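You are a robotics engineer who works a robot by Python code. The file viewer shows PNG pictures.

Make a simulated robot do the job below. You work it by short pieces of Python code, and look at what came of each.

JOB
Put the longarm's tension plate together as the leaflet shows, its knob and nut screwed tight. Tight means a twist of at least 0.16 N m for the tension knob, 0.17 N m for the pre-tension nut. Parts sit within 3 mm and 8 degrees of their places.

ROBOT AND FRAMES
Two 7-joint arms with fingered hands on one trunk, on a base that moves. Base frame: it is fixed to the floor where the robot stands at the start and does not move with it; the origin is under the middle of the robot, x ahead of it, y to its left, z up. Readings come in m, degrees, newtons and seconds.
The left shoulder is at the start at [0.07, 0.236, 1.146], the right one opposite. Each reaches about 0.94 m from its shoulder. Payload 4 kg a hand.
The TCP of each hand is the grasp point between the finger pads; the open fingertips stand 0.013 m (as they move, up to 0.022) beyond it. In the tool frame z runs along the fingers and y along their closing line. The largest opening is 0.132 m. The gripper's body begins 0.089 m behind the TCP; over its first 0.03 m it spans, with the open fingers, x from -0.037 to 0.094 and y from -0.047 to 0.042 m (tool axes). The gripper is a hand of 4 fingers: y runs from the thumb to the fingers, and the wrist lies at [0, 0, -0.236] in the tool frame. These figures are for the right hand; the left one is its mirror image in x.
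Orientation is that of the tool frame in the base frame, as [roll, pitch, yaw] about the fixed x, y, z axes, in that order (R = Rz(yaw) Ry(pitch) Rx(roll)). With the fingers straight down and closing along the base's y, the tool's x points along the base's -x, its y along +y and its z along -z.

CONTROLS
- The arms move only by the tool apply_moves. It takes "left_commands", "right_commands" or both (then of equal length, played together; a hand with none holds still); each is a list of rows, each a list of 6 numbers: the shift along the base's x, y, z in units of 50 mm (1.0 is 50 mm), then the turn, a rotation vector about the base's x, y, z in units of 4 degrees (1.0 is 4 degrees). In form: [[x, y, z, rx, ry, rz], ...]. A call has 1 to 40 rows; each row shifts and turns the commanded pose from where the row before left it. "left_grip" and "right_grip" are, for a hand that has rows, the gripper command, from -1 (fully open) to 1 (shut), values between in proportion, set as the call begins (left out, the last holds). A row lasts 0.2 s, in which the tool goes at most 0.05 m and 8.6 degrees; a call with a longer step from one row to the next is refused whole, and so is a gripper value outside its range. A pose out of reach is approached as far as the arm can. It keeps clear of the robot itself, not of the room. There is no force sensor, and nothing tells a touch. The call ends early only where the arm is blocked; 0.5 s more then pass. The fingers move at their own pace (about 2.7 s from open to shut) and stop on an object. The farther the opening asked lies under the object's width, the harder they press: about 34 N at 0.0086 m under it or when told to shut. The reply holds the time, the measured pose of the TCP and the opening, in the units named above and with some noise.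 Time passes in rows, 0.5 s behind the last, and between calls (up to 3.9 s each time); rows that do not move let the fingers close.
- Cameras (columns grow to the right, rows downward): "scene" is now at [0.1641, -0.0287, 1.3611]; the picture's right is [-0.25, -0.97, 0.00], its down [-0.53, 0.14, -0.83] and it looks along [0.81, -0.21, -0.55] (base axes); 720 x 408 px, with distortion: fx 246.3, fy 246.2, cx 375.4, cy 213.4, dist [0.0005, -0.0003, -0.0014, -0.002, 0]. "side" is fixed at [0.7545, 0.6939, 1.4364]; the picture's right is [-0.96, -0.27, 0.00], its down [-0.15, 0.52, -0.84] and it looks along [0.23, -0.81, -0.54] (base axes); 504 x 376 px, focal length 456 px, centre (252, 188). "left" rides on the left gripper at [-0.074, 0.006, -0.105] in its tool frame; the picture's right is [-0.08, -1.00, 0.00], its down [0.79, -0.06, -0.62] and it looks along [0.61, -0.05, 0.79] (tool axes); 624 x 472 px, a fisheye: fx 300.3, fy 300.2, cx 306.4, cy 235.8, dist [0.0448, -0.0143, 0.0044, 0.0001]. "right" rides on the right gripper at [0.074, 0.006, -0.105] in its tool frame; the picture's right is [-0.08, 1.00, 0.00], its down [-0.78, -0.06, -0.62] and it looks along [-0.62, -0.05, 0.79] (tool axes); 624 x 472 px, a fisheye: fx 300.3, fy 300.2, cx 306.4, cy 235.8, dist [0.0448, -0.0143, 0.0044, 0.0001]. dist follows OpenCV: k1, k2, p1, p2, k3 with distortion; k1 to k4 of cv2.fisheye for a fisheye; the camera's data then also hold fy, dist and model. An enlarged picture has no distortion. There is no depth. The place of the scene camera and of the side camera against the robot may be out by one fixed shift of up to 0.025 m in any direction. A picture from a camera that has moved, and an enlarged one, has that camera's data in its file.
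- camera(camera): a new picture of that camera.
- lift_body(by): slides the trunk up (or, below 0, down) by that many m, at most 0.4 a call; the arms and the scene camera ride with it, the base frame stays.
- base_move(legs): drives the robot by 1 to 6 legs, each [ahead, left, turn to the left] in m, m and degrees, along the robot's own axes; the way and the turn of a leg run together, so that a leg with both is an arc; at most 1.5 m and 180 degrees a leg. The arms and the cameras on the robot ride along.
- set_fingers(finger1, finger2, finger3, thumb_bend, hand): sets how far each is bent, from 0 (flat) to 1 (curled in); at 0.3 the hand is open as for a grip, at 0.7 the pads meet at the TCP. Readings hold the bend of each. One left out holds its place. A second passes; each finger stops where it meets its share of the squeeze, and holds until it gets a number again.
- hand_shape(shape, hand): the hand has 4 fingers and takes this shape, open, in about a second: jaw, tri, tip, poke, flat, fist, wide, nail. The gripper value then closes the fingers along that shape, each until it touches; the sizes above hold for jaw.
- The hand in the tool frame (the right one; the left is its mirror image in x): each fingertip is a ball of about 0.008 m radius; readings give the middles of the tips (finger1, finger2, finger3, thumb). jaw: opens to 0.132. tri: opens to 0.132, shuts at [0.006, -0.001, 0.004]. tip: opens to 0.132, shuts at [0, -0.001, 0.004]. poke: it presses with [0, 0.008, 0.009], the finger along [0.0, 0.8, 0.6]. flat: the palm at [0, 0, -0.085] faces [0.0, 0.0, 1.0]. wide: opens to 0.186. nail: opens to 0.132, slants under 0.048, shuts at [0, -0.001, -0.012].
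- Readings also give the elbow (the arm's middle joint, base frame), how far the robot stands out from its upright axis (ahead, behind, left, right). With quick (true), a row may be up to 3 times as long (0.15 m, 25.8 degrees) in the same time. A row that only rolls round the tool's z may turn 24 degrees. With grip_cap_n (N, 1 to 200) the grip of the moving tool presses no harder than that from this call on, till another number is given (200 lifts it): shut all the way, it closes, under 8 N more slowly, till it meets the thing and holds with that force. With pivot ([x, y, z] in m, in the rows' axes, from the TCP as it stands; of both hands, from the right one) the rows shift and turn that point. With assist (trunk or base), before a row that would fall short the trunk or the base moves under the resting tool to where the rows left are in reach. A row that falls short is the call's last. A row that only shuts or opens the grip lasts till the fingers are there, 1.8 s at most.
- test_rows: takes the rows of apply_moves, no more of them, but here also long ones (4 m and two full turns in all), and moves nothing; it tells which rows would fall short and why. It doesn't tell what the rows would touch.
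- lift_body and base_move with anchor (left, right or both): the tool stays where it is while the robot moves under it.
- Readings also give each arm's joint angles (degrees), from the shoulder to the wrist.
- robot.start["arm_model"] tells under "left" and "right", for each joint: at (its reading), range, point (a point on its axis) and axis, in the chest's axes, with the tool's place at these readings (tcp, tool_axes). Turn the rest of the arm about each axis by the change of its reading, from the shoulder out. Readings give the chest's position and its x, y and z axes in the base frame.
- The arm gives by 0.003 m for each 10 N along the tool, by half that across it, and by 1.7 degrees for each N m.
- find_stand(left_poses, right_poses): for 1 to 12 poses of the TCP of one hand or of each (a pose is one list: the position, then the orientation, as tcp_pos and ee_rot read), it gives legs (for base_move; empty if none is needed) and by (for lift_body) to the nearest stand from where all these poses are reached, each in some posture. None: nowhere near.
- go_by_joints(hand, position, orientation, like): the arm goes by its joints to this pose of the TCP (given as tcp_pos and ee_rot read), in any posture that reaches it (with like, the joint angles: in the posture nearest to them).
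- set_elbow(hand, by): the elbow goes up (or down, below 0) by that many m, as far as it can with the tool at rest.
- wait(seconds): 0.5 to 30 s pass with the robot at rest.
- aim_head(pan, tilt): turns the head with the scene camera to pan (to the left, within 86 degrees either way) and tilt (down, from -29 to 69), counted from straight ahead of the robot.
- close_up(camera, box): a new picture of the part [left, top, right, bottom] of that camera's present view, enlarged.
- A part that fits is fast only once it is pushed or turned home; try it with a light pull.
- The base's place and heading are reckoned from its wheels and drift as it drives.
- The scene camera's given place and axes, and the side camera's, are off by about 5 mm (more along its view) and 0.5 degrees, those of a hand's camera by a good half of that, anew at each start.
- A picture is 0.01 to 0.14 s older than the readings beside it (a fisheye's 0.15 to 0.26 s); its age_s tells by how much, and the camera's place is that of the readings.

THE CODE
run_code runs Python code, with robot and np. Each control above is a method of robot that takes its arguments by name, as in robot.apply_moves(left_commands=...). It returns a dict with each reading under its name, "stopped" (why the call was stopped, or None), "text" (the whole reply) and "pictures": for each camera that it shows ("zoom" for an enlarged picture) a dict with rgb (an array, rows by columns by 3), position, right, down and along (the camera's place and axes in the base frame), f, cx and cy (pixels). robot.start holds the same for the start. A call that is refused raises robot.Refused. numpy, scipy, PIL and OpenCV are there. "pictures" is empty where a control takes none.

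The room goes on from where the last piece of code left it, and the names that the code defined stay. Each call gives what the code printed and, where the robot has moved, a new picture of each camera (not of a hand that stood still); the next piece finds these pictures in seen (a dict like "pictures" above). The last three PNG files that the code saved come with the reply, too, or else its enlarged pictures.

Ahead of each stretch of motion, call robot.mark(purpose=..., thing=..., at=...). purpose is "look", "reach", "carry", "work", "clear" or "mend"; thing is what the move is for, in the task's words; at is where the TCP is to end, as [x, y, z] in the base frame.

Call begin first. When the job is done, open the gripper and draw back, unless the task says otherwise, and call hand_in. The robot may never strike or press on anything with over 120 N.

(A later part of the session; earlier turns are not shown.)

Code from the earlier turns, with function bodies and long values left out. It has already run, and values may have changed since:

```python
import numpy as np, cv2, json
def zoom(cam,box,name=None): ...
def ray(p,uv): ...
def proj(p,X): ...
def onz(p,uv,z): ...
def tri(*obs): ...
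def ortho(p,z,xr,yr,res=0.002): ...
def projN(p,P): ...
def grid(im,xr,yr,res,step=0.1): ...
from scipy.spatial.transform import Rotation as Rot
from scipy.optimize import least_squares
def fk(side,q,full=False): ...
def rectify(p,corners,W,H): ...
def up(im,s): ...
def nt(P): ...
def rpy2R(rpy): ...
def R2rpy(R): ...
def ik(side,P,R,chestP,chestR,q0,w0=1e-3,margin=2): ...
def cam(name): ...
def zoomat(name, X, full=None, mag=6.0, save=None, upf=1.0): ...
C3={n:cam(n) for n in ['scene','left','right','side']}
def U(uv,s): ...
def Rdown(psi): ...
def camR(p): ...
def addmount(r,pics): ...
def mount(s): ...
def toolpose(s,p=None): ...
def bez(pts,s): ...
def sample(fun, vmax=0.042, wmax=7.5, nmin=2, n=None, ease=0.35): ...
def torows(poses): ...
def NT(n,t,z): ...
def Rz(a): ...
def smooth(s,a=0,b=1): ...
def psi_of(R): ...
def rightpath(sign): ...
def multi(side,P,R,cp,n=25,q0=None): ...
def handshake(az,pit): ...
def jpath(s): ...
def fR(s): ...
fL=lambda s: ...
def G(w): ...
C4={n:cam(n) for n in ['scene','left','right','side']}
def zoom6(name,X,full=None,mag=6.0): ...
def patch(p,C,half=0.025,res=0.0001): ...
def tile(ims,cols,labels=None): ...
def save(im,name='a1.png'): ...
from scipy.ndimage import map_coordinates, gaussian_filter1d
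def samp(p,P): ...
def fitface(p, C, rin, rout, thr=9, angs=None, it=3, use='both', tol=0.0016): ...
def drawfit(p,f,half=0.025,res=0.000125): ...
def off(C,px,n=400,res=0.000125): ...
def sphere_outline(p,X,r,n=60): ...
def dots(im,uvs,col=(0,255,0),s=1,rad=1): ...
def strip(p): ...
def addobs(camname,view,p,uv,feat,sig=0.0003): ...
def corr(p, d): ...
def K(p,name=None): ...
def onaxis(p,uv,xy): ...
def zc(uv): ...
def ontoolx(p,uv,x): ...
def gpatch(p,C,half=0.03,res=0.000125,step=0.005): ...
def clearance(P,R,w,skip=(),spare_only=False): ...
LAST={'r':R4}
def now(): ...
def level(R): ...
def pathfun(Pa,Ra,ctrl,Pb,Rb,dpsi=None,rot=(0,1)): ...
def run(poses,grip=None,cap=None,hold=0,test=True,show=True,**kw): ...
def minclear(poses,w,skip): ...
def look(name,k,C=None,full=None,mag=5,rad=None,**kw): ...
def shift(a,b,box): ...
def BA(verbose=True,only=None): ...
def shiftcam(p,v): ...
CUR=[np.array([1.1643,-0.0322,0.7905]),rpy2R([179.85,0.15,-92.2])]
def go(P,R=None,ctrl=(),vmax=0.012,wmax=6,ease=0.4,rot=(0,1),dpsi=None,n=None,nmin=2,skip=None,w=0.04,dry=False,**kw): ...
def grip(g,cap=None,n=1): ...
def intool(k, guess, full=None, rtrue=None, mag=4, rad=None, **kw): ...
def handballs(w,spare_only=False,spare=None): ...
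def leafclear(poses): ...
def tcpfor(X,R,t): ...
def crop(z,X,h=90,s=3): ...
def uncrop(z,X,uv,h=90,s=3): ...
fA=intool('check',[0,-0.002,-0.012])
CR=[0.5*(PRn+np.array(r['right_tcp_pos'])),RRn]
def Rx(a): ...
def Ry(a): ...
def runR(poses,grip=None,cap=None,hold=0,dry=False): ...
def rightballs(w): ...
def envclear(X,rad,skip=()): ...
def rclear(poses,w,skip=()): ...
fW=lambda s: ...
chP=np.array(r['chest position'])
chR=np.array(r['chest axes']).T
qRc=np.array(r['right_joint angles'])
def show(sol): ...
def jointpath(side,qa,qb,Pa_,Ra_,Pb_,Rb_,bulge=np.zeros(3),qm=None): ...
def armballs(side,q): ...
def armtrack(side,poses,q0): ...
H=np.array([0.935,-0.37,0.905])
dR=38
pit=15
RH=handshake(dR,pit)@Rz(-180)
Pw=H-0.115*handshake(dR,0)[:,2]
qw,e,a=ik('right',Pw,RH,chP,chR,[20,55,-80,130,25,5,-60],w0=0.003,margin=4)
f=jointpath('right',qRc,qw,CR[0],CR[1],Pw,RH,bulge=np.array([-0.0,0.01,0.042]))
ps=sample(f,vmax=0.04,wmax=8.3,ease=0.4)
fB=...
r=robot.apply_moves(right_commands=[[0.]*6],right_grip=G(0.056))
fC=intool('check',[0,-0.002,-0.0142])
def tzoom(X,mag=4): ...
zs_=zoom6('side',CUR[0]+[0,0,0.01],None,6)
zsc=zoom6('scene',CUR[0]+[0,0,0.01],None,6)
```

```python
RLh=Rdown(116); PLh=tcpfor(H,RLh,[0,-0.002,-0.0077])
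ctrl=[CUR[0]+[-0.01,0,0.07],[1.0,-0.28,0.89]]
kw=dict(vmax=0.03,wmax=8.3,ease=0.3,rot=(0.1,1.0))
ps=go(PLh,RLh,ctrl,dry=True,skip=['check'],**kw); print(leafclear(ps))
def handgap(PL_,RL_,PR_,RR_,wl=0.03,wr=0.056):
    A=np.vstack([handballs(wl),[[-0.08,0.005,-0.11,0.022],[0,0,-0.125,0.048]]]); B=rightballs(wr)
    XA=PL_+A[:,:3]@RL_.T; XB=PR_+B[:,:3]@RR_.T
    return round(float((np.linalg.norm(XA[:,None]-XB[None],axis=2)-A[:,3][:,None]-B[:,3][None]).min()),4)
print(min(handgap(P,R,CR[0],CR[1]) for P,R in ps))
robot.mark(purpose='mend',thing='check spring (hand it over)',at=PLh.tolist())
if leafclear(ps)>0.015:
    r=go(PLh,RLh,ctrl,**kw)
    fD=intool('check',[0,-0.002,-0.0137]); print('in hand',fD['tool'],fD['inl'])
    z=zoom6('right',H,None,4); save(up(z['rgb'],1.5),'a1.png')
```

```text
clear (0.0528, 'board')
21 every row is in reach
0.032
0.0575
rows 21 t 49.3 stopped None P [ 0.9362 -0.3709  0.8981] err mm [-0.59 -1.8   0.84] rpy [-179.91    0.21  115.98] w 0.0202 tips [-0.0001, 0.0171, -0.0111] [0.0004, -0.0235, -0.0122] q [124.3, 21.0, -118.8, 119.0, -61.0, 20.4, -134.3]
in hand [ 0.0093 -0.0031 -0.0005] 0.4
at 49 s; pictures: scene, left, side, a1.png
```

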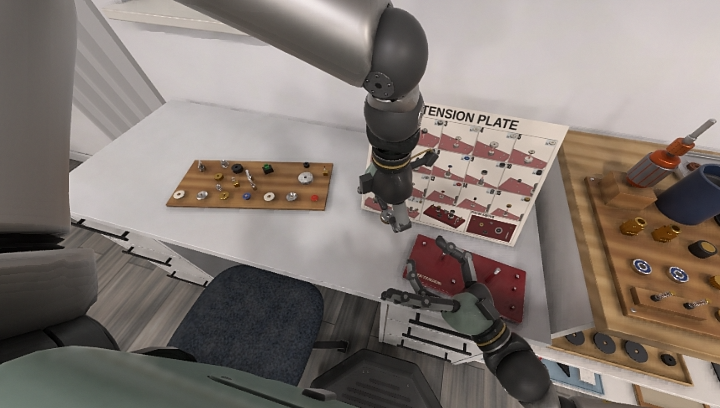

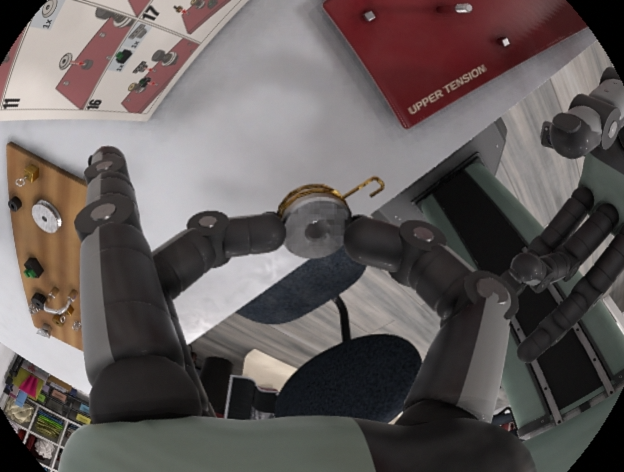

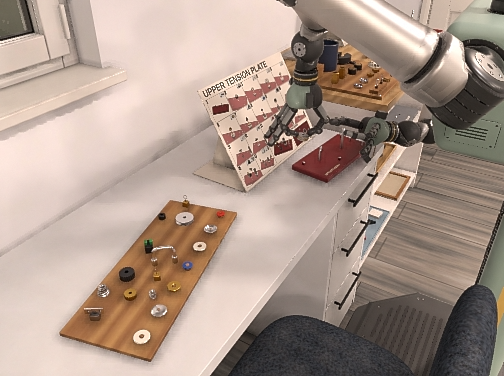

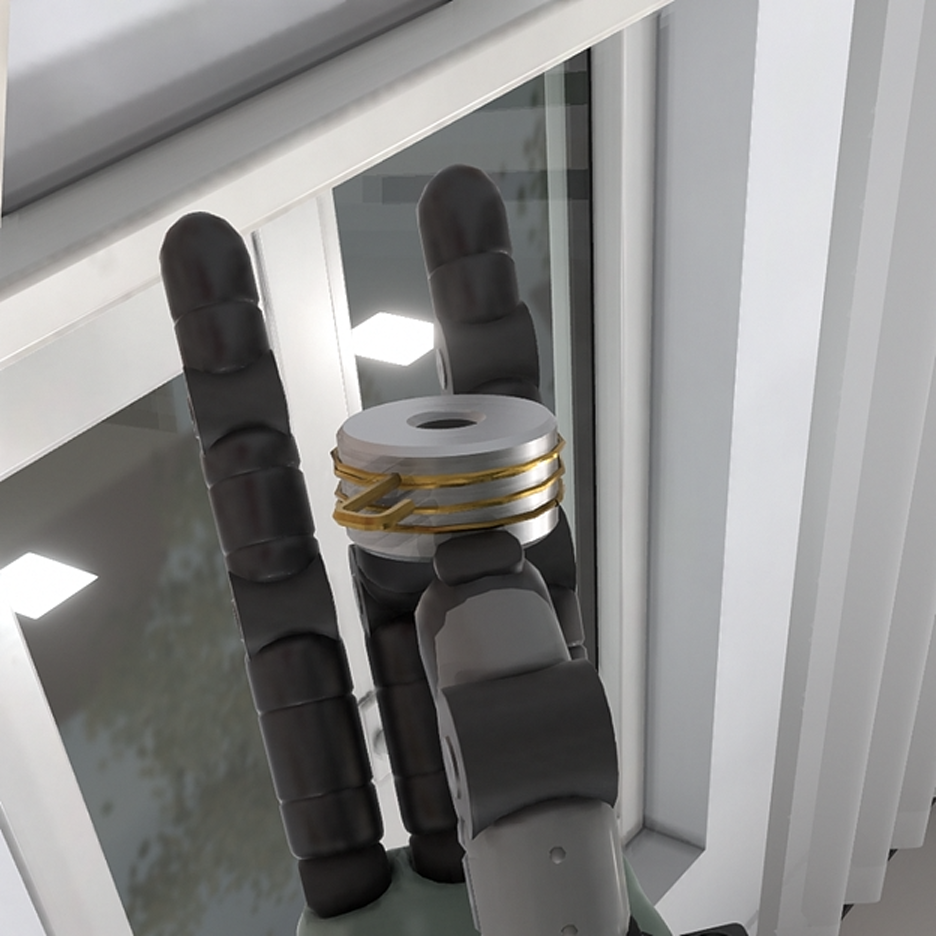

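```python
CLf=cam('left'); CRf=cam('right'); Pt,Rt=toolpose('left',CLf)
zl=zoom6('left',Pt+Rt@np.array([0,-0.002,-0.004]),CLf,4); save(up(zl['rgb'],1.5),'a1.png')
zr=zoom6('right',H,CRf,6); save(up(zr['rgb'],1.5),'a2.png')
zs_=zoom6('scene',H,None,6); zd_=zoom6('side',H,None,6); save(tile([crop(zs_,H,110,3),crop(zd_,H,110,3)],2),'a3.png')
print(LAST['r']['right_tcp_pos'],toolpose('right',CRf)[0],CR[0])
```

```text
[0.8462, -0.4406, 0.9052] [ 0.8462 -0.4408  0.9056] [ 0.8444 -0.4408  0.905 ]
at 49 s; pictures: a1.png, a2.png, a3.png
```

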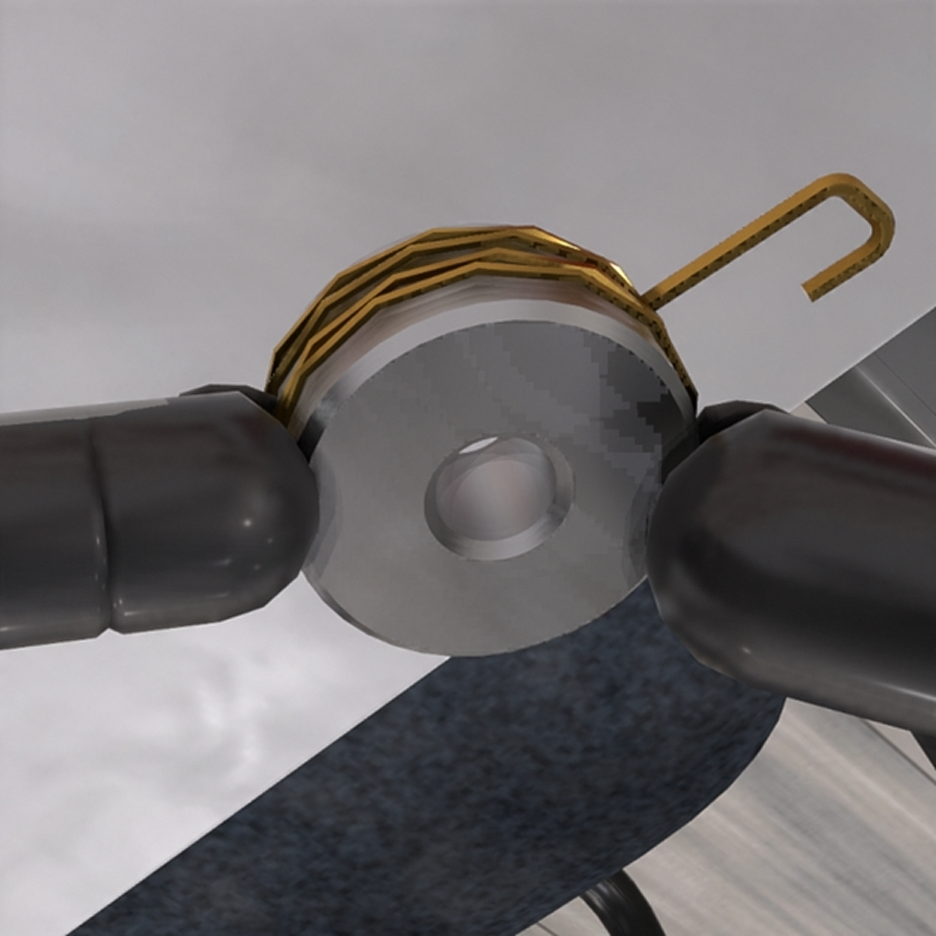

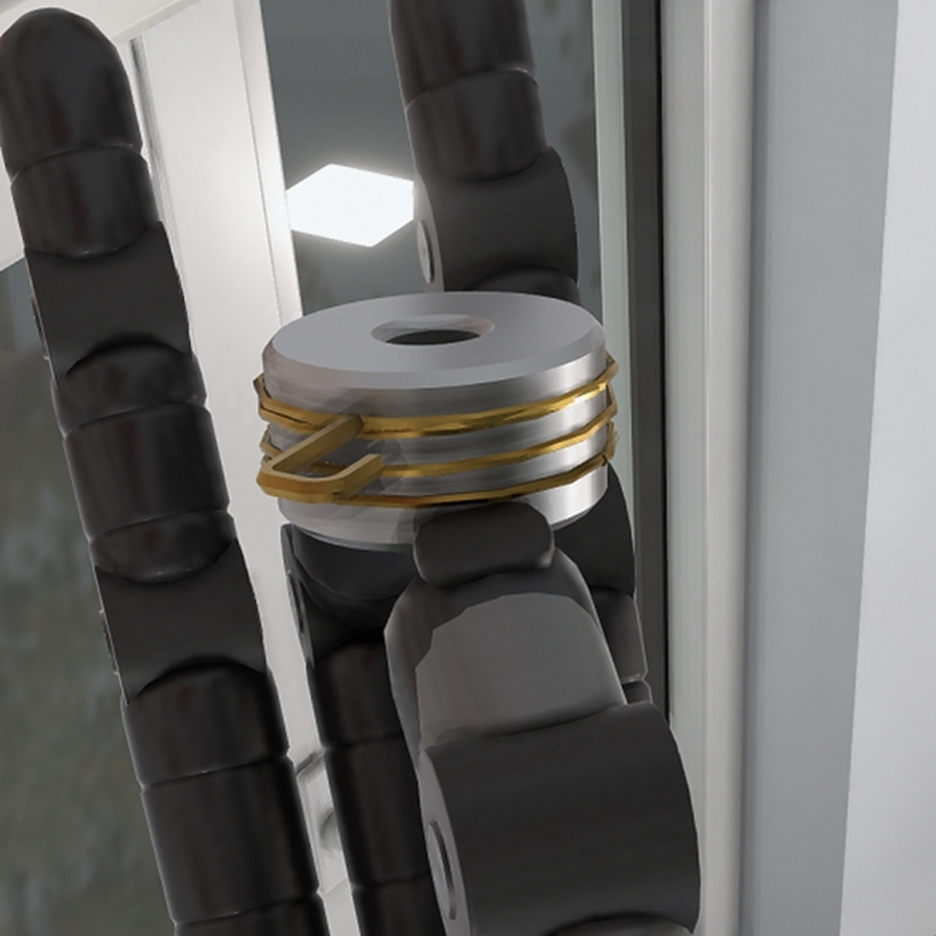

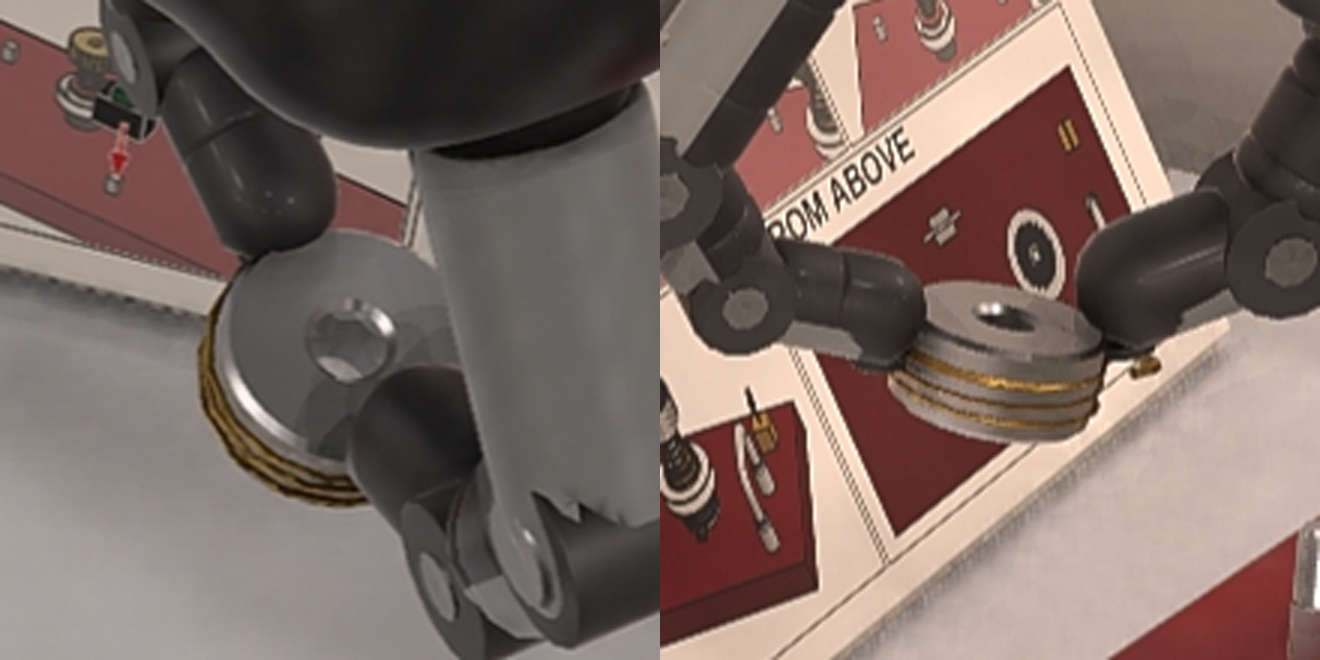

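```python
def circ_res(p,uvs,C,n,rad):
    out=[]
    for uv in uvs:
        o,d=ray(p,uv); X=o+d*((C-o)@n)/(d@n); w=X-C; rr=np.linalg.norm(w); Y=C+w*rad/rr
        out.append(np.sign(rr-rad)*np.linalg.norm(proj(p,Y)-np.array(uv)))
    return np.array(out)
def circ_pts(C,n,rad,N=72):
    a=np.cross(n,[1,0.1,0]); a/=np.linalg.norm(a); b=np.cross(n,a); t=np.linspace(0,2*np.pi,N,endpoint=False)
    return C+rad*(np.cos(t)[:,None]*a+np.sin(t)[:,None]*b)
kl=K(zl); kr=K(zr)
topo=[U(x,1.5) for x in [(510,321),(420,346),(350,405),(380,641),(470,656),(580,628),(630,595),(670,400),(600,331)]]
topi=[U(x,1.5) for x in [(424,510),(574,482),(515,435),(483,560),(455,452),(545,543)]]
boto=[U(x,1.5) for x in [(272,343),(330,305),(430,291),(550,305),(592,332),(540,358),(430,369),(320,363)]]
boti=[U(x,1.5) for x in [(371,332),(495,326),(433,314),(433,345)]]
def nrm(a): v=np.array([a[0],a[1],1.]); return v/np.linalg.norm(v)
def res(x):
    C=x[:3]; n=nrm(x[3:5]); d=x[5:8]
    return np.r_[circ_res(kl,topo,C+d+0.006*n,n,0.014),circ_res(kl,topi,C+d+0.006*n,n,0.0054),circ_res(kr,boto,C-0.006*n,n,0.014),circ_res(kr,boti,C-0.006*n,n,0.0054),d/0.0012]
s=least_squares(res,np.r_[H-[0,0,0.004],0,0,0,0,0],x_scale=1e-3); print(s.x,res(s.x).round(1))
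Cm=s.x[:3]; nm_=nrm(s.x[3:5]); print(Cm,nm_,np.degrees(np.arccos(nm_[2])))
hk=tri((kl,U((840,180),1.5)),(kr,U((268,478),1.5))); print(hk,np.degrees(np.arctan2(*(hk[0]-Cm)[1::-1])))
im1=up(zl['rgb'],1.2); dots(im1,[proj(kl,X) for X in circ_pts(Cm+s.x[5:8]+0.006*nm_,nm_,0.014)],s=1.2)
im2=up(zr['rgb'],1.2); dots(im2,[proj(kr,X) for sg in(1,-1) for X in circ_pts(Cm+sg*0.006*nm_,nm_,0.014)],s=1.2)
save(tile([im1,im2],2),'a1.png')
PRn,RRn=toolpose('right',CRf); print('in right tool',RRn.T@(Cm-PRn),RRn.T@nm_)
```

```text
[ 0.936  -0.371   0.8958 -0.1166 -0.1766 -0.0032  0.0004  0.0048] [ 0.2 -0.2 -2.3  3.3 -1.1 -0.9  0.8 -1.2  3.2  1.3  0.6 -1.2 -1.5  0.   0.1  0.3  0.3  2.4 -1.6 -0.9 -0.1 -0.8  1.2 -1.2  1.4  1.3 -0.  -2.6  0.3  4. ]
[ 0.936  -0.371   0.8958] [-0.114  -0.1727  0.9783] 11.945691984076886
(array([ 0.9186, -0.3986,  0.8866]), [0.0012, 0.0012]) -122.35630232534103
in right tool [ 0.0384 -0.0007  0.1075] [-0.9961 -0.0668  0.0583]
at 49 s; pictures: a1.png
```

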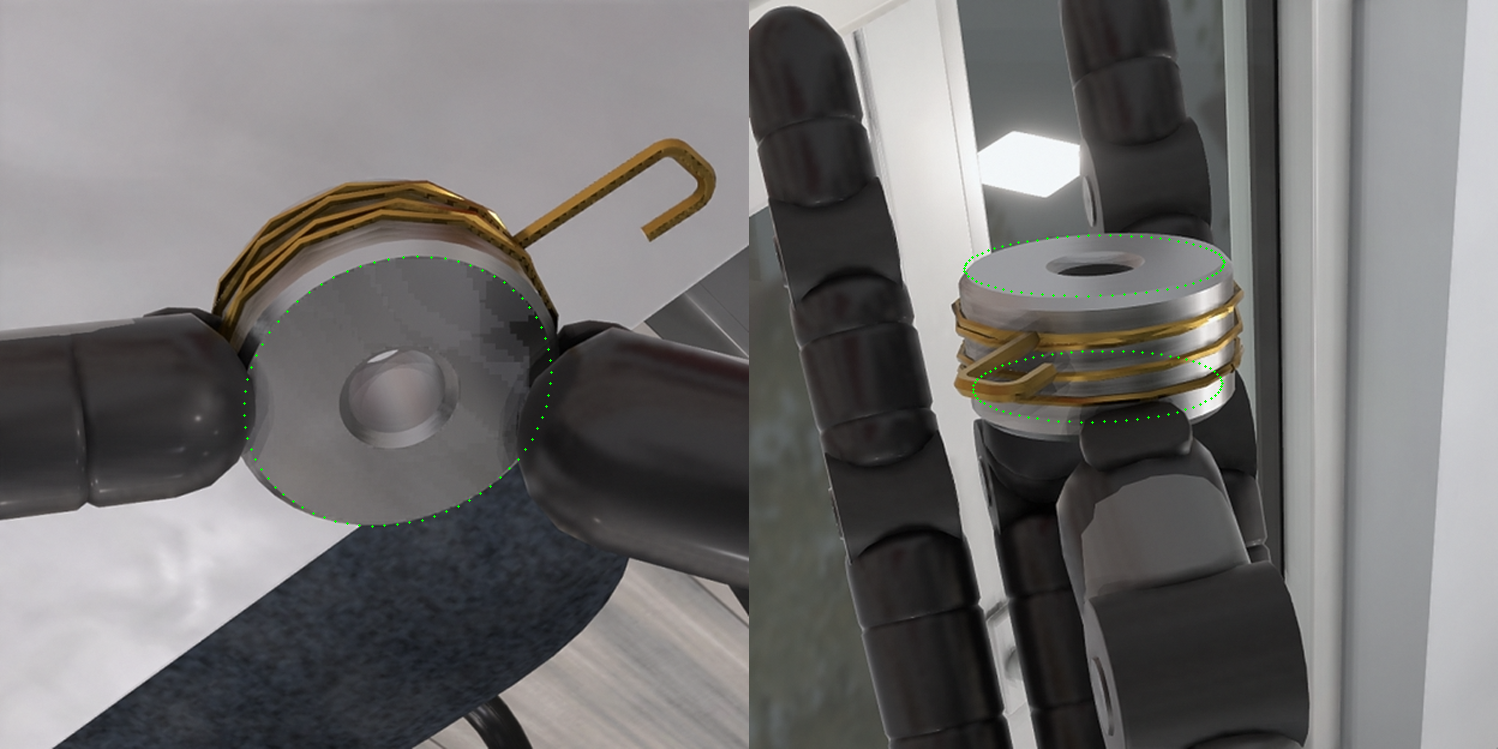

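```python
topr=[U(x,1.5) for x in [(305,535),(345,547),(395,552),(565,521)]]
def res(x):
    C=x[:3]; n=nrm(x[3:5]); d=x[5:8]; h=x[8]/2; ro=x[9]; ri=x[10]
    return np.r_[circ_res(kl,topo,C+d+h*n,n,ro),circ_res(kl,topi,C+d+h*n,n,ri),circ_res(kr,boto,C-h*n,n,ro),circ_res(kr,boti,C-h*n,n,ri),circ_res(kr,topr,C+h*n,n,ro),d/0.001]
s=least_squares(res,np.r_[Cm,-0.1,-0.17,0,0,0,0.014,0.014,0.0054],x_scale=1e-3,loss='soft_l1'); print(s.x,res(s.x).round(1))
Cm=s.x[:3]; nm_=nrm(s.x[3:5]); print(Cm,nm_,np.degrees(np.arccos(nm_[2])))
print('in right tool',RRn.T@(Cm-PRn),RRn.T@nm_,'hook',RRn.T@(hk[0]-Cm))
# the right fingertips as the right camera sees them
ims=[]
for i in (1,3):
    X=PRn+RRn@np.array(LAST['r']['right_fingertips'][i]); z=zoom6('right',X,CRf,6)
    ims.append(dots(cv2.convertScaleAbs(z['rgb'],alpha=1.4),sphere_outline(K(z),X,0.008)))
save(tile(ims,2),'a1.png')
```

```text
[ 0.9367 -0.3707  0.8972 -0.1153 -0.1732 -0.0038  0.0003  0.0021  0.0141  0.014   0.0054] [ 0.4 -0.  -2.2  3.7 -0.7 -0.7  1.  -1.   3.5  1.2  0.5 -1.3 -1.4 -0.1  0.1  0.   0.   2.2 -1.9  0.1  0.2 -1.   0.4 -1.6  1.9  1.2 -0.1  0.6  0.7 -0.4 -8.2
 -3.8  0.3  2.1]
[ 0.9367 -0.3707  0.8972] [-0.1129 -0.1696  0.979 ] 11.756852071150268
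in right tool [ 0.0372 -0.0009  0.1085] [-0.996  -0.0651  0.0612] hook [ 0.0023 -0.0107 -0.0331]
at 49 s; pictures: a1.png
```

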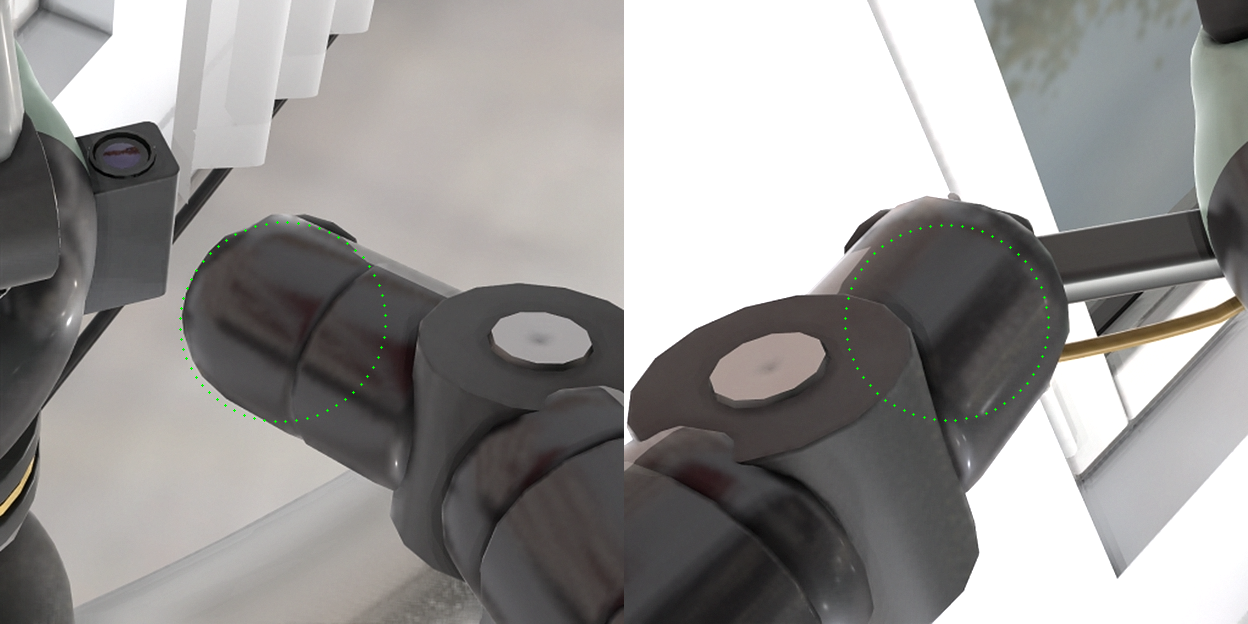

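```python
Cs=cam('scene'); ks=K(Cs,'scene')
zb1=zoom6('scene',[0.725,-0.72,0.875],Cs,5); zb2_=zoom6('side',[0.725,-0.72,0.875],None,5)
save(tile([zb1['rgb'],zb2_['rgb']],2),'a1.png')
print('corner',tri((K(C3['scene'],'scene'),(598,331)),(K(C4['side'],'side'),(388,106))))
def leftnail():
    out=[]
    def seg(a,b,r): 
        for s in np.linspace(0,1,8): out.append([*(np.array(a)+(np.array(b)-np.array(a))*s),r])
    seg([0,0.018,-0.011],[0,0.040,-0.017],0.009); seg([0,0.040,-0.017],[0,0.057,-0.048],0.0105)
    seg([0,-0.0235,-0.012],[0,-0.044,-0.022],0.010); seg([0,-0.044,-0.022],[0,-0.060,-0.052],0.012); seg([0,-0.060,-0.052],[0,-0.031,-0.088],0.012)
    for x in (-0.023,0.023): seg([x,0.031,-0.092],[x,0.08,-0.022],0.0105); seg([x,0.08,-0.022],[x,0.087,0],0.0085)
    return np.array(out+[[-0.08,0.005,-0.11,0.022],[0,0,-0.125,0.048]])
def gap2(PR_,RR_,wr=0.0545):
    A=leftnail(); B=rightballs(wr); XA=Pt+A[:,:3]@Rt.T; XB=PR_+B[:,:3]@RR_.T
    return round(float((np.linalg.norm(XA[:,None]-XB[None],axis=2)-A[:,3][:,None]-B[:,3][None]).min()),4)
d=np.array([np.cos(np.radians(26)),np.sin(np.radians(26)),0]); zt=d-nm_*(d@nm_); zt/=np.linalg.norm(zt); xt=-nm_; yt=np.cross(zt,xt)
RG=np.array([xt,yt,zt]).T@Ry(-2); print(RG)
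CR[0],CR[1]=PRn.copy(),RRn.copy()
PG=Cm-RG@np.array([0,-0.0015,0.0042]); print(PG)
fG=lambda s:(bez([CR[0],PG-0.085*RG[:,2],PG-0.04*RG[:,2],PG],s),Rot.from_rotvec(smooth(s,0,0.6)*Rot.from_matrix(RG@CR[1].T).as_rotvec()).as_matrix()@CR[1])
psG=sample(fG,vmax=0.025,wmax=6,ease=0.4)
print([gap2(P,R) for P,R in psG]); print([rclear([p],0.055,['check']) for p in psG])
for c,q,e in armtrack('right',psG,LAST['r']['right_joint angles'])[::2]: print(c,q.round(0),armballs('right',q)[7,:3].round(2))
for q in sorted(multi('right',PG,RG,chP,10,qRc),key=lambda q:q[0]):
    B=armballs('right',q); print('  ',q.round(0),B[7,:3].round(2),envclear(B[:,:3],B[:,3],['check']))
runR(psG,dry=True)
```

```text
corner (array([ 0.7243, -0.7173,  0.8715]), [0.0018, 0.0018])
[[ 0.144  -0.436   0.8884]
 [ 0.184   0.8939  0.4088]
 [-0.9723  0.1046  0.2089]]
[ 0.9323 -0.3711  0.8964]
[0.0493, 0.0477, 0.0408, 0.0313, 0.0247, 0.0211, 0.0221, 0.0236]
[(0.0337, 'plate'), (0.0303, 'desk'), (0.0236, 'desk'), (0.0215, 'desk'), (0.0229, 'desk'), (0.0203, 'plate'), (0.0154, 'plate'), (0.0149, 'plate')]
(0.0652, 'bench') [  41.   55. -117.  131.   57.   12.  -61.] [ 0.57 -0.87  0.97]
(0.0453, 'bench') [  37.   48. -115.  129.   61.    8.  -64.] [ 0.58 -0.85  0.93]
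(0.0281, 'bench') [  32.   37. -110.  126.   67.   -2.  -69.] [ 0.6  -0.8   0.89]
(0.0072, 'bench') [  35.   32. -106.  122.   65.   -7.  -66.] [ 0.62 -0.78  0.88]
   [-32. -15. -13. 123. -37.  -2. -98.] [ 0.38 -0.45  0.84] (0.0651, 'desk')
   [-28.  -2. -23. 123. -21.   1. -92.] [ 0.37 -0.53  0.82] (0.0652, 'desk')
   [-28.  -1. -23. 123. -20.   1. -92.] [ 0.37 -0.53  0.82] (0.0652, 'desk')
   [-16.  17. -43. 124.   6.   1. -83.] [ 0.41 -0.65  0.81] (0.0652, 'desk')
   [ -9.  23. -52. 124.  17.   1. -80.] [ 0.44 -0.68  0.82] (0.0652, 'desk')
   [  7.  31. -72. 123.  37.  -2. -74.] [ 0.51 -0.74  0.83] (0.0652, 'desk')
   [  39.   31. -110.  121.   68.  -10.  -65.] [ 0.64 -0.77  0.89] (-0.0114, 'bench')
7 every row is in reach
at 49 s; pictures: scene, side, a1.png
```

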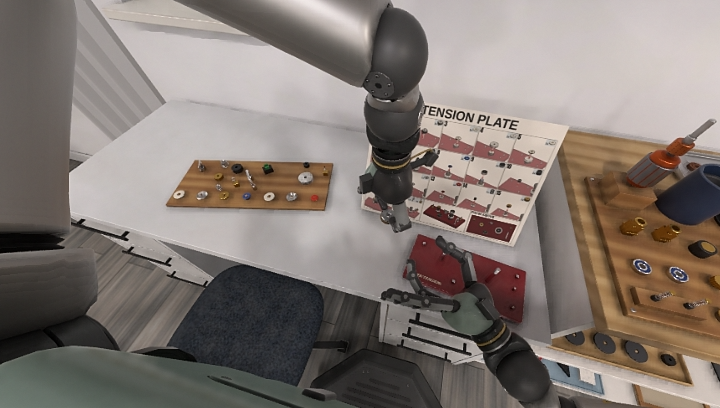

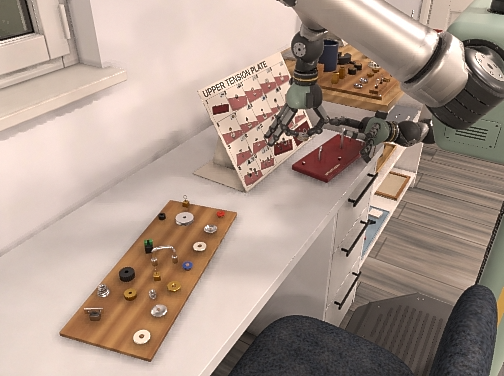

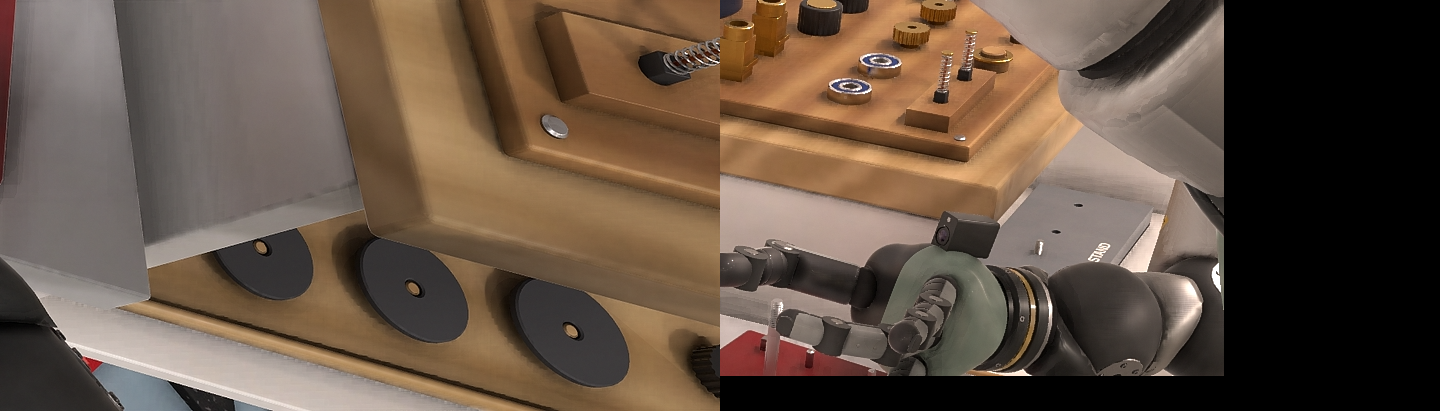

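```python
print('corner top',tri((K(zb1),(417,212)),(K(zb2_),(275,186))),'bottom',tri((K(zb1),(369,234)),(K(zb2_),(277,226))))
r=robot.set_elbow(hand='right',by=-0.11); LAST['r']=r; print(r['time'],r['stopped'],r['right_elbow'],r['right_joint angles'],r['right_tcp_pos'],r['left_width'],r['left_fingertips'])
CRf=cam('right'); zr2=zoom6('right',H,CRf,6); kr2=K(zr2); im=up(zr2['rgb'],1.5)
dots(im,[proj(kr2,X) for sg in(1,-1) for X in circ_pts(Cm+sg*0.007*nm_,nm_,0.014)],s=1.5); save(im,'a1.png')
print(toolpose('right',CRf)[0])
```

```text
corner top (array([ 0.7287, -0.7382,  0.8666]), [0.0001, 0.0001]) bottom (array([ 0.7248, -0.7399,  0.8394]), [0.0015, 0.0015])
52.2 None [0.3241, -0.668, 0.8576] [-33.4, 23.0, -12.8, 132.2, -25.2, 16.6, -78.0] [0.8438, -0.4398, 0.905] 0.0202 [[-0.0236, 0.0873, -0.0003], [-0.0002, 0.0183, -0.0103], [0.0225, 0.0868, 0.0001], [-0.0005, -0.022, -0.0115]]
[ 0.8443 -0.44    0.9057]
at 52 s; pictures: scene, side, a1.png
```

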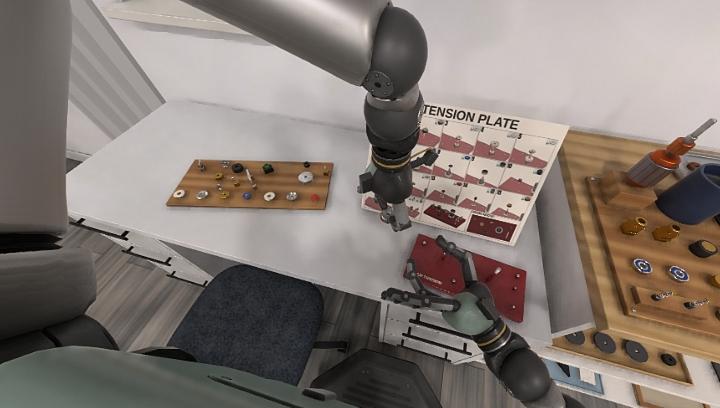

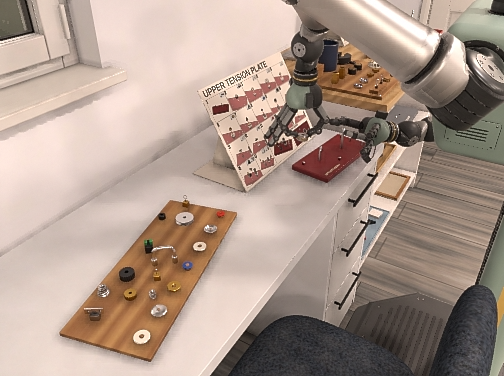

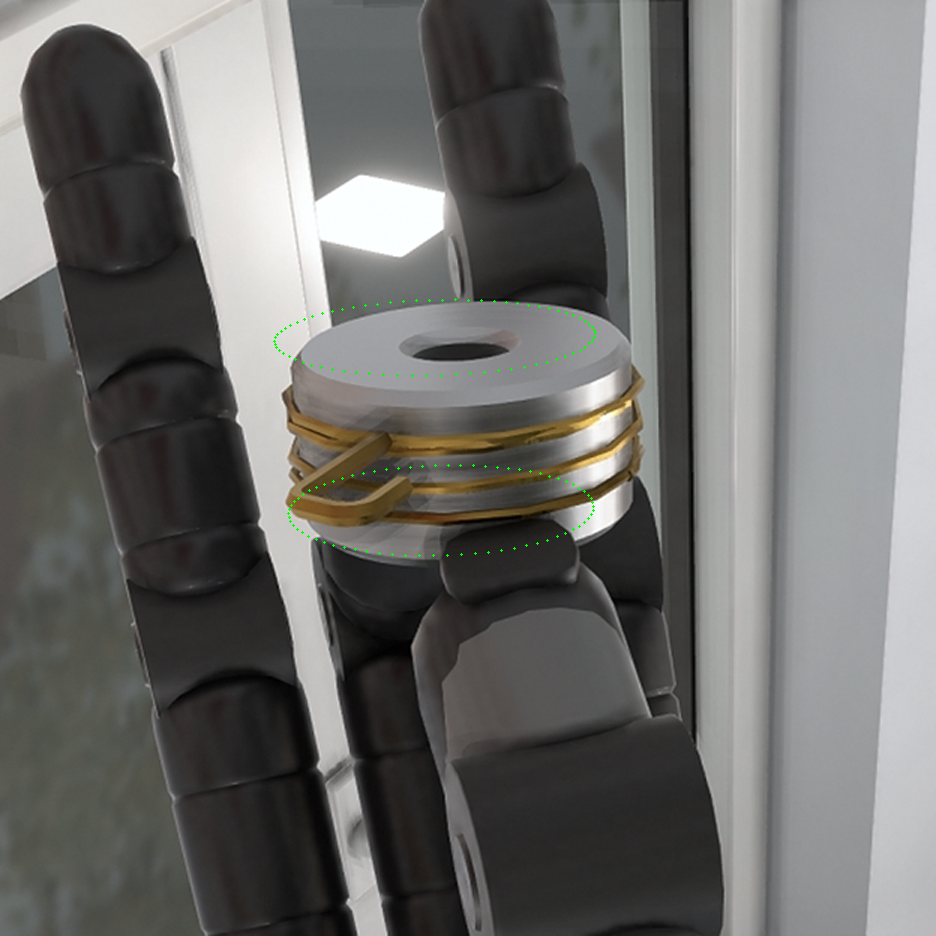

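```python
o,d=ray(kr2,U((461,346),1.5)); Xb=Cm-0.007*nm_; Xb2=o+d*((Xb-o)@d); Cm2=Cm+(Xb2-Xb); print(Cm2-Cm)
PRn,RRn=toolpose('right',CRf); CR[0],CR[1]=PRn.copy(),RRn.copy()
PG=Cm2-RG@np.array([0,-0.0015,0.0042])
psG=sample(fG,vmax=0.025,wmax=6,ease=0.4)
robot.mark(purpose='mend',thing='check spring (take it over)',at=PG.tolist())
r=runR(psG,grip=G(0.047)); print(r['right_elbow'],r['left_width'])
CRf=cam('right'); zr3=zoom6('right',PG,CRf,3.2); save(up(zr3['rgb'],1.5),'a1.png')
CLf=cam('left'); zl3=zoom6('left',PG,CLf,3.2); save(up(zl3['rgb'],1.5),'a2.png')
```

```text
[-0.0016  0.0015  0.0009]
rows 7 t 53.9 stopped None P [ 0.9315 -0.3681  0.8974] [0.9308, -0.3683, 0.8971] err mm [0.85 1.45 0.08] rot err [-0.17 -0.02 -0.09] w 0.0478 tips [[0.0234, 0.1007, -0.0102], [0.0008, 0.032, 0.0051], [-0.0227, 0.1008, -0.0109], [-0.0002, -0.0339, 0.0031]] q [-27.1, 1.8, -26.6, 123.7, -16.0, 1.3, -91.9]
[0.3725, -0.5454, 0.8239] 0.0202
at 54 s; pictures: scene, right, side, a1.png, a2.png
```

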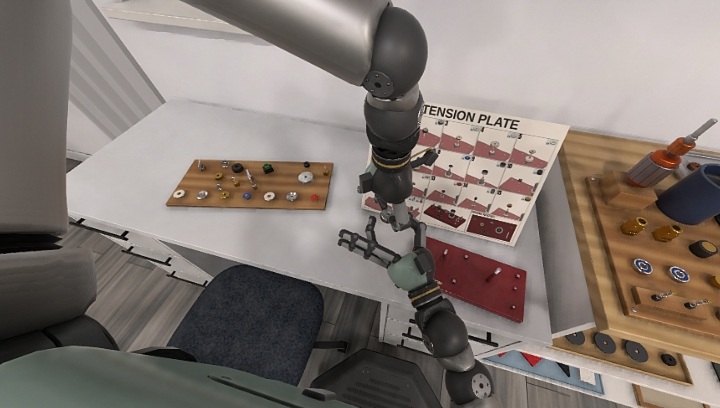

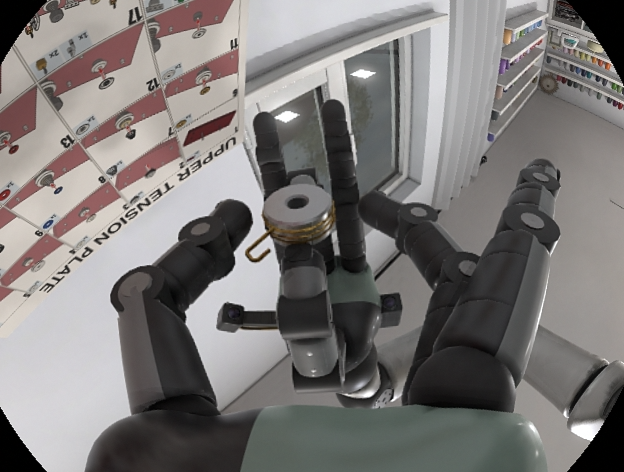

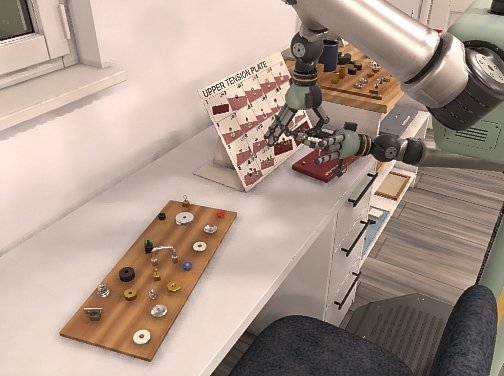

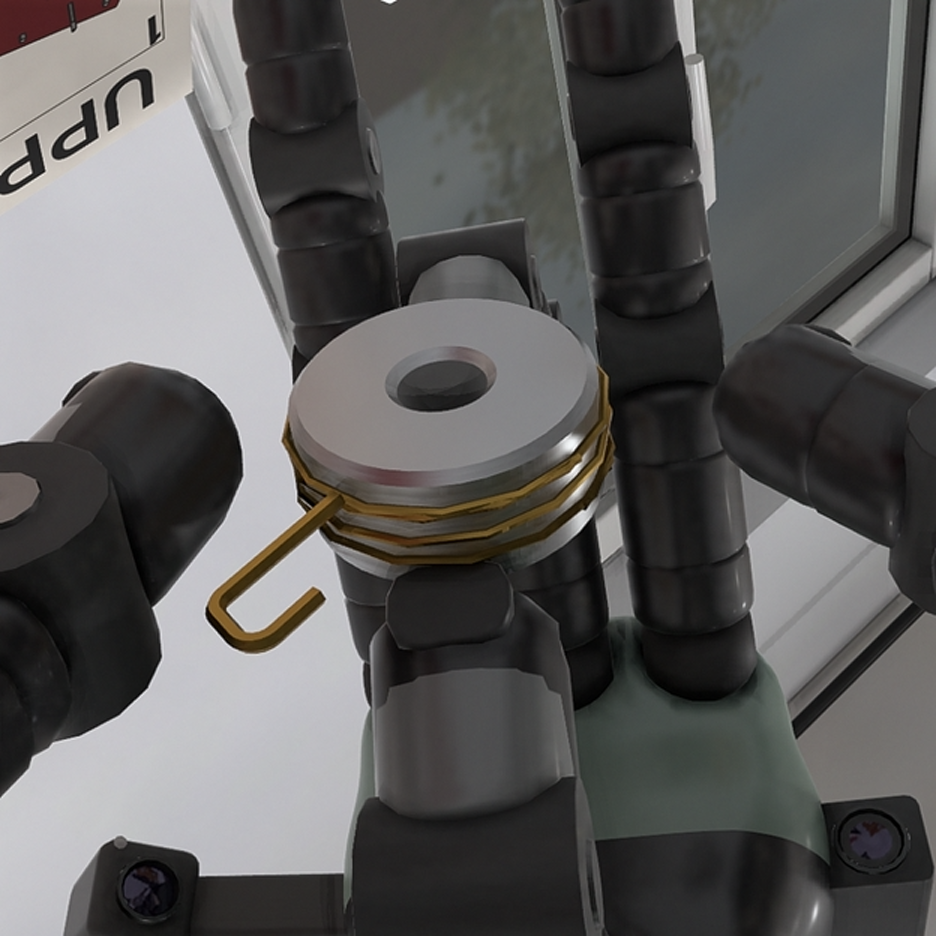

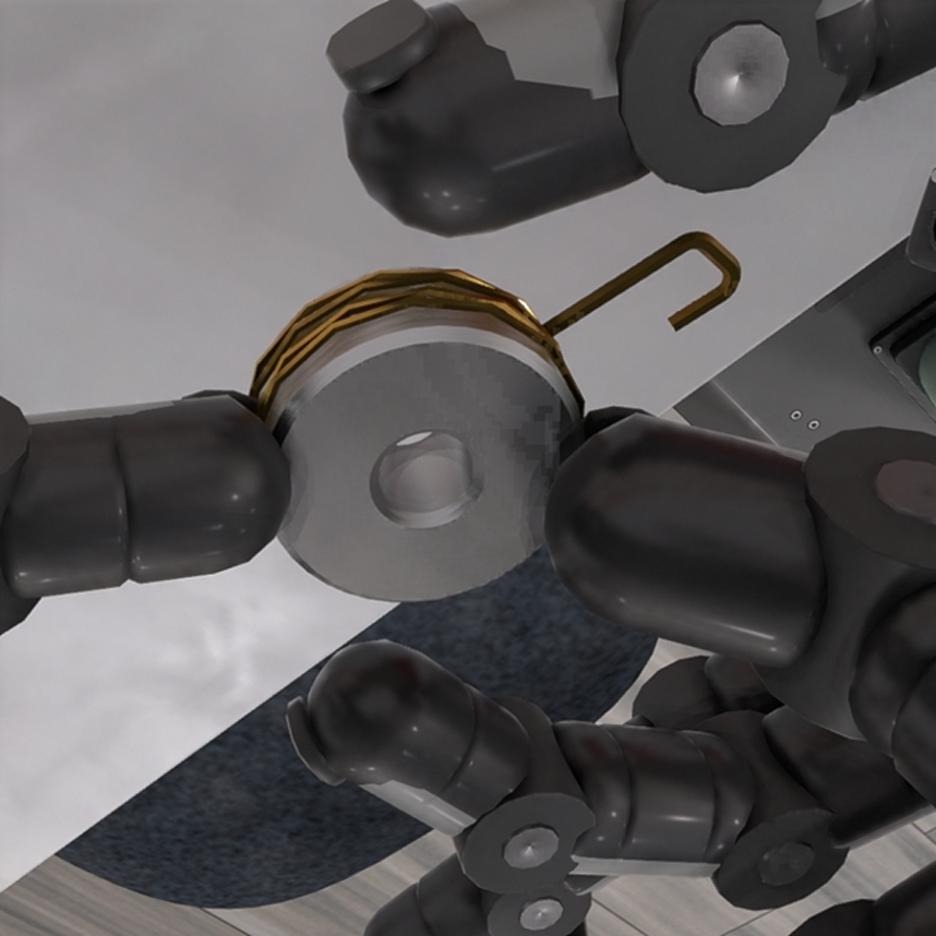

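```python
def edgefit(p,C,n,radii,it=3,tol=0.0007,thr=6,free_n=True,mask=None):
    # 3-D fit of concentric circles (known radii) on a flat face, to the nearest edges
    C=np.array(C,float); n=np.array(n,float); n/=np.linalg.norm(n)
    for k in range(it):
        a=np.cross(n,[0.9,0.1,0.3]); a/=np.linalg.norm(a); b=np.cross(n,a); th=np.radians(np.arange(0,360,4))
        D=np.cos(th)[:,None]*a+np.sin(th)[:,None]*b; obs=[]
        pxs=np.linalg.norm(C-p['position'])/p['f']; sg=max(pxs*0.7,0.00008)/0.00003
        for j_,(r0,sgn) in enumerate(radii):
            rs=r0+sgn*np.arange(-tol-0.0004,tol+0.0004,0.00003)
            Pp=C+rs[None,:,None]*D[:,None,:]; I,ok=samp(p,Pp)
            g=np.linalg.norm(gaussian_filter1d(I,sg,axis=1,order=1),axis=2)*sg*2.5; idx=np.where(np.abs(rs-r0)<tol)[0]
            for j in range(len(th)):
                if not ok[j].all(): continue
                gm=g[j,idx].max()
                for i in idx:
                    if g[j,i]>max(thr,0.25*gm) and g[j,i]>=g[j,i-1] and g[j,i]>=g[j,i+1]: obs.append((Pp[j,i],r0)); break
        O=np.array(p['position']); Dn=np.array([o[0] for o in obs])-O; Dn/=np.linalg.norm(Dn,axis=1)[:,None]; rr=np.array([o[1] for o in obs])
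        def res(x):
            nn=n+(x[3]*a+x[4]*b if free_n else 0); nn=nn/np.linalg.norm(nn); c=C+x[:3]
            X=O+Dn*(((c-O)@nn)/(Dn@nn))[:,None]; return np.r_[(np.linalg.norm(X-c,axis=1)-rr)*1e4,x[3:5]*1.0]
        s=least_squares(res,np.zeros(5),loss='cauchy',f_scale=2 if k==0 else 0.8,x_scale=[1e-3]*3+[0.03]*2)
        C=C+s.x[:3]
        if free_n: n=n+s.x[3]*a+s.x[4]*b; n/=np.linalg.norm(n)
        tol=max(tol*0.7,0.0004)
    e=res(s.x)[:-2]; return dict(C=C,n=n,inl=float(np.mean(np.abs(e)<1.2)),N=len(e),radii=radii)
def drawedge(p,f,s=1.5):
    im=up(p['rgb'],s)
    for r0,_ in f['radii']: dots(im,[proj(p,X) for X in circ_pts(f['C'],f['n'],r0,48)],s=s)
    return im
kr3=K(zr3); PRn,RRn=toolpose('right',CRf)
bo=[U(x,1.5) for x in [(302,405),(340,340),(400,307),(460,298),(530,311),(588,360),(570,420),(500,458),(420,471),(340,452)]]; bi=[U(x,1.5) for x in [(384,385),(496,374),(440,346),(440,412)]]
s=least_squares(lambda x:np.r_[circ_res(kr3,bo,x[:3],nrm(x[3:5]),0.014),circ_res(kr3,bi,x[:3],nrm(x[3:5]),0.0054)],np.r_[Cm2-0.007*nm_,-0.11,-0.17],x_scale=1e-3)
fe=edgefit(kr3,s.x[:3],nrm(s.x[3:5]),[(0.014,1),(0.0054,-1)]); print(s.x,fe)
ct=RRn.T@(fe['C']+0.007*fe['n']-PRn); print('centre in right tool',ct,RRn.T@fe['n'])
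save(drawedge(kr3,fe),'a1.png')
```

```text
[ 0.9384 -0.3667  0.8921 -0.0909 -0.1494] {'C': array([ 0.9374, -0.3672,  0.8909]), 'n': array([-0.1052, -0.1299,  0.9859]), 'inl': 0.9715909090909091, 'N': 176, 'radii': [(0.014, 1), (0.0054, -1)]}
centre in right tool [ 0.0004 -0.0022  0.0047] [-0.9978  0.0297  0.0587]
at 54 s; pictures: a1.png
```

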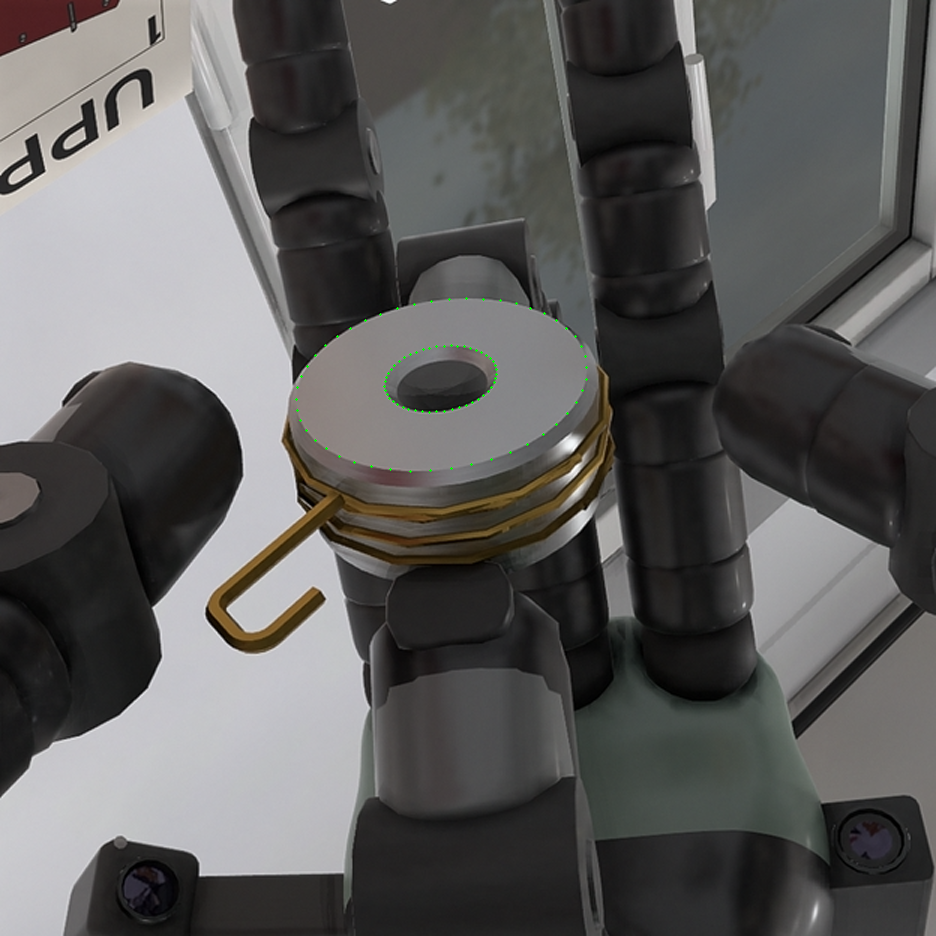

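```python
ps=[(CR[0],CR[1]),(CR[0]+RRn@np.array([0.0002,-0.0003,0.001]),CR[1])]
r=runR(ps,grip=1.0,cap=18,hold=6); print(r['left_width'],r['right_bend'])
CRf=cam('right'); zr4=zoom6('right',PG,CRf,3.2)
CLf=cam('left'); zl4=zoom6('left',PG,CLf,3.2); save(tile([up(zr4['rgb'],1.3),up(zl4['rgb'],1.3)],2),'a1.png')
```

```text
rows 7 t 55.8 stopped None P [ 0.9329 -0.3674  0.8968] [0.9324, -0.3682, 0.8972] err mm [ 1.13  2.03 -0.56] rot err [-0.27  0.12 -0.09] w 0.0263 tips [[0.0224, 0.0955, -0.0054], [0.0003, 0.0173, 0.0035], [-0.0236, 0.095, -0.0062], [-0.0002, -0.024, 0.0031]] q [-26.9, 1.7, -26.6, 123.5, -16.0, 1.2, -91.9]
0.0205 [0.07, 0.65, 0.08, 0.61]
at 56 s; pictures: scene, right, side, a1.png
```

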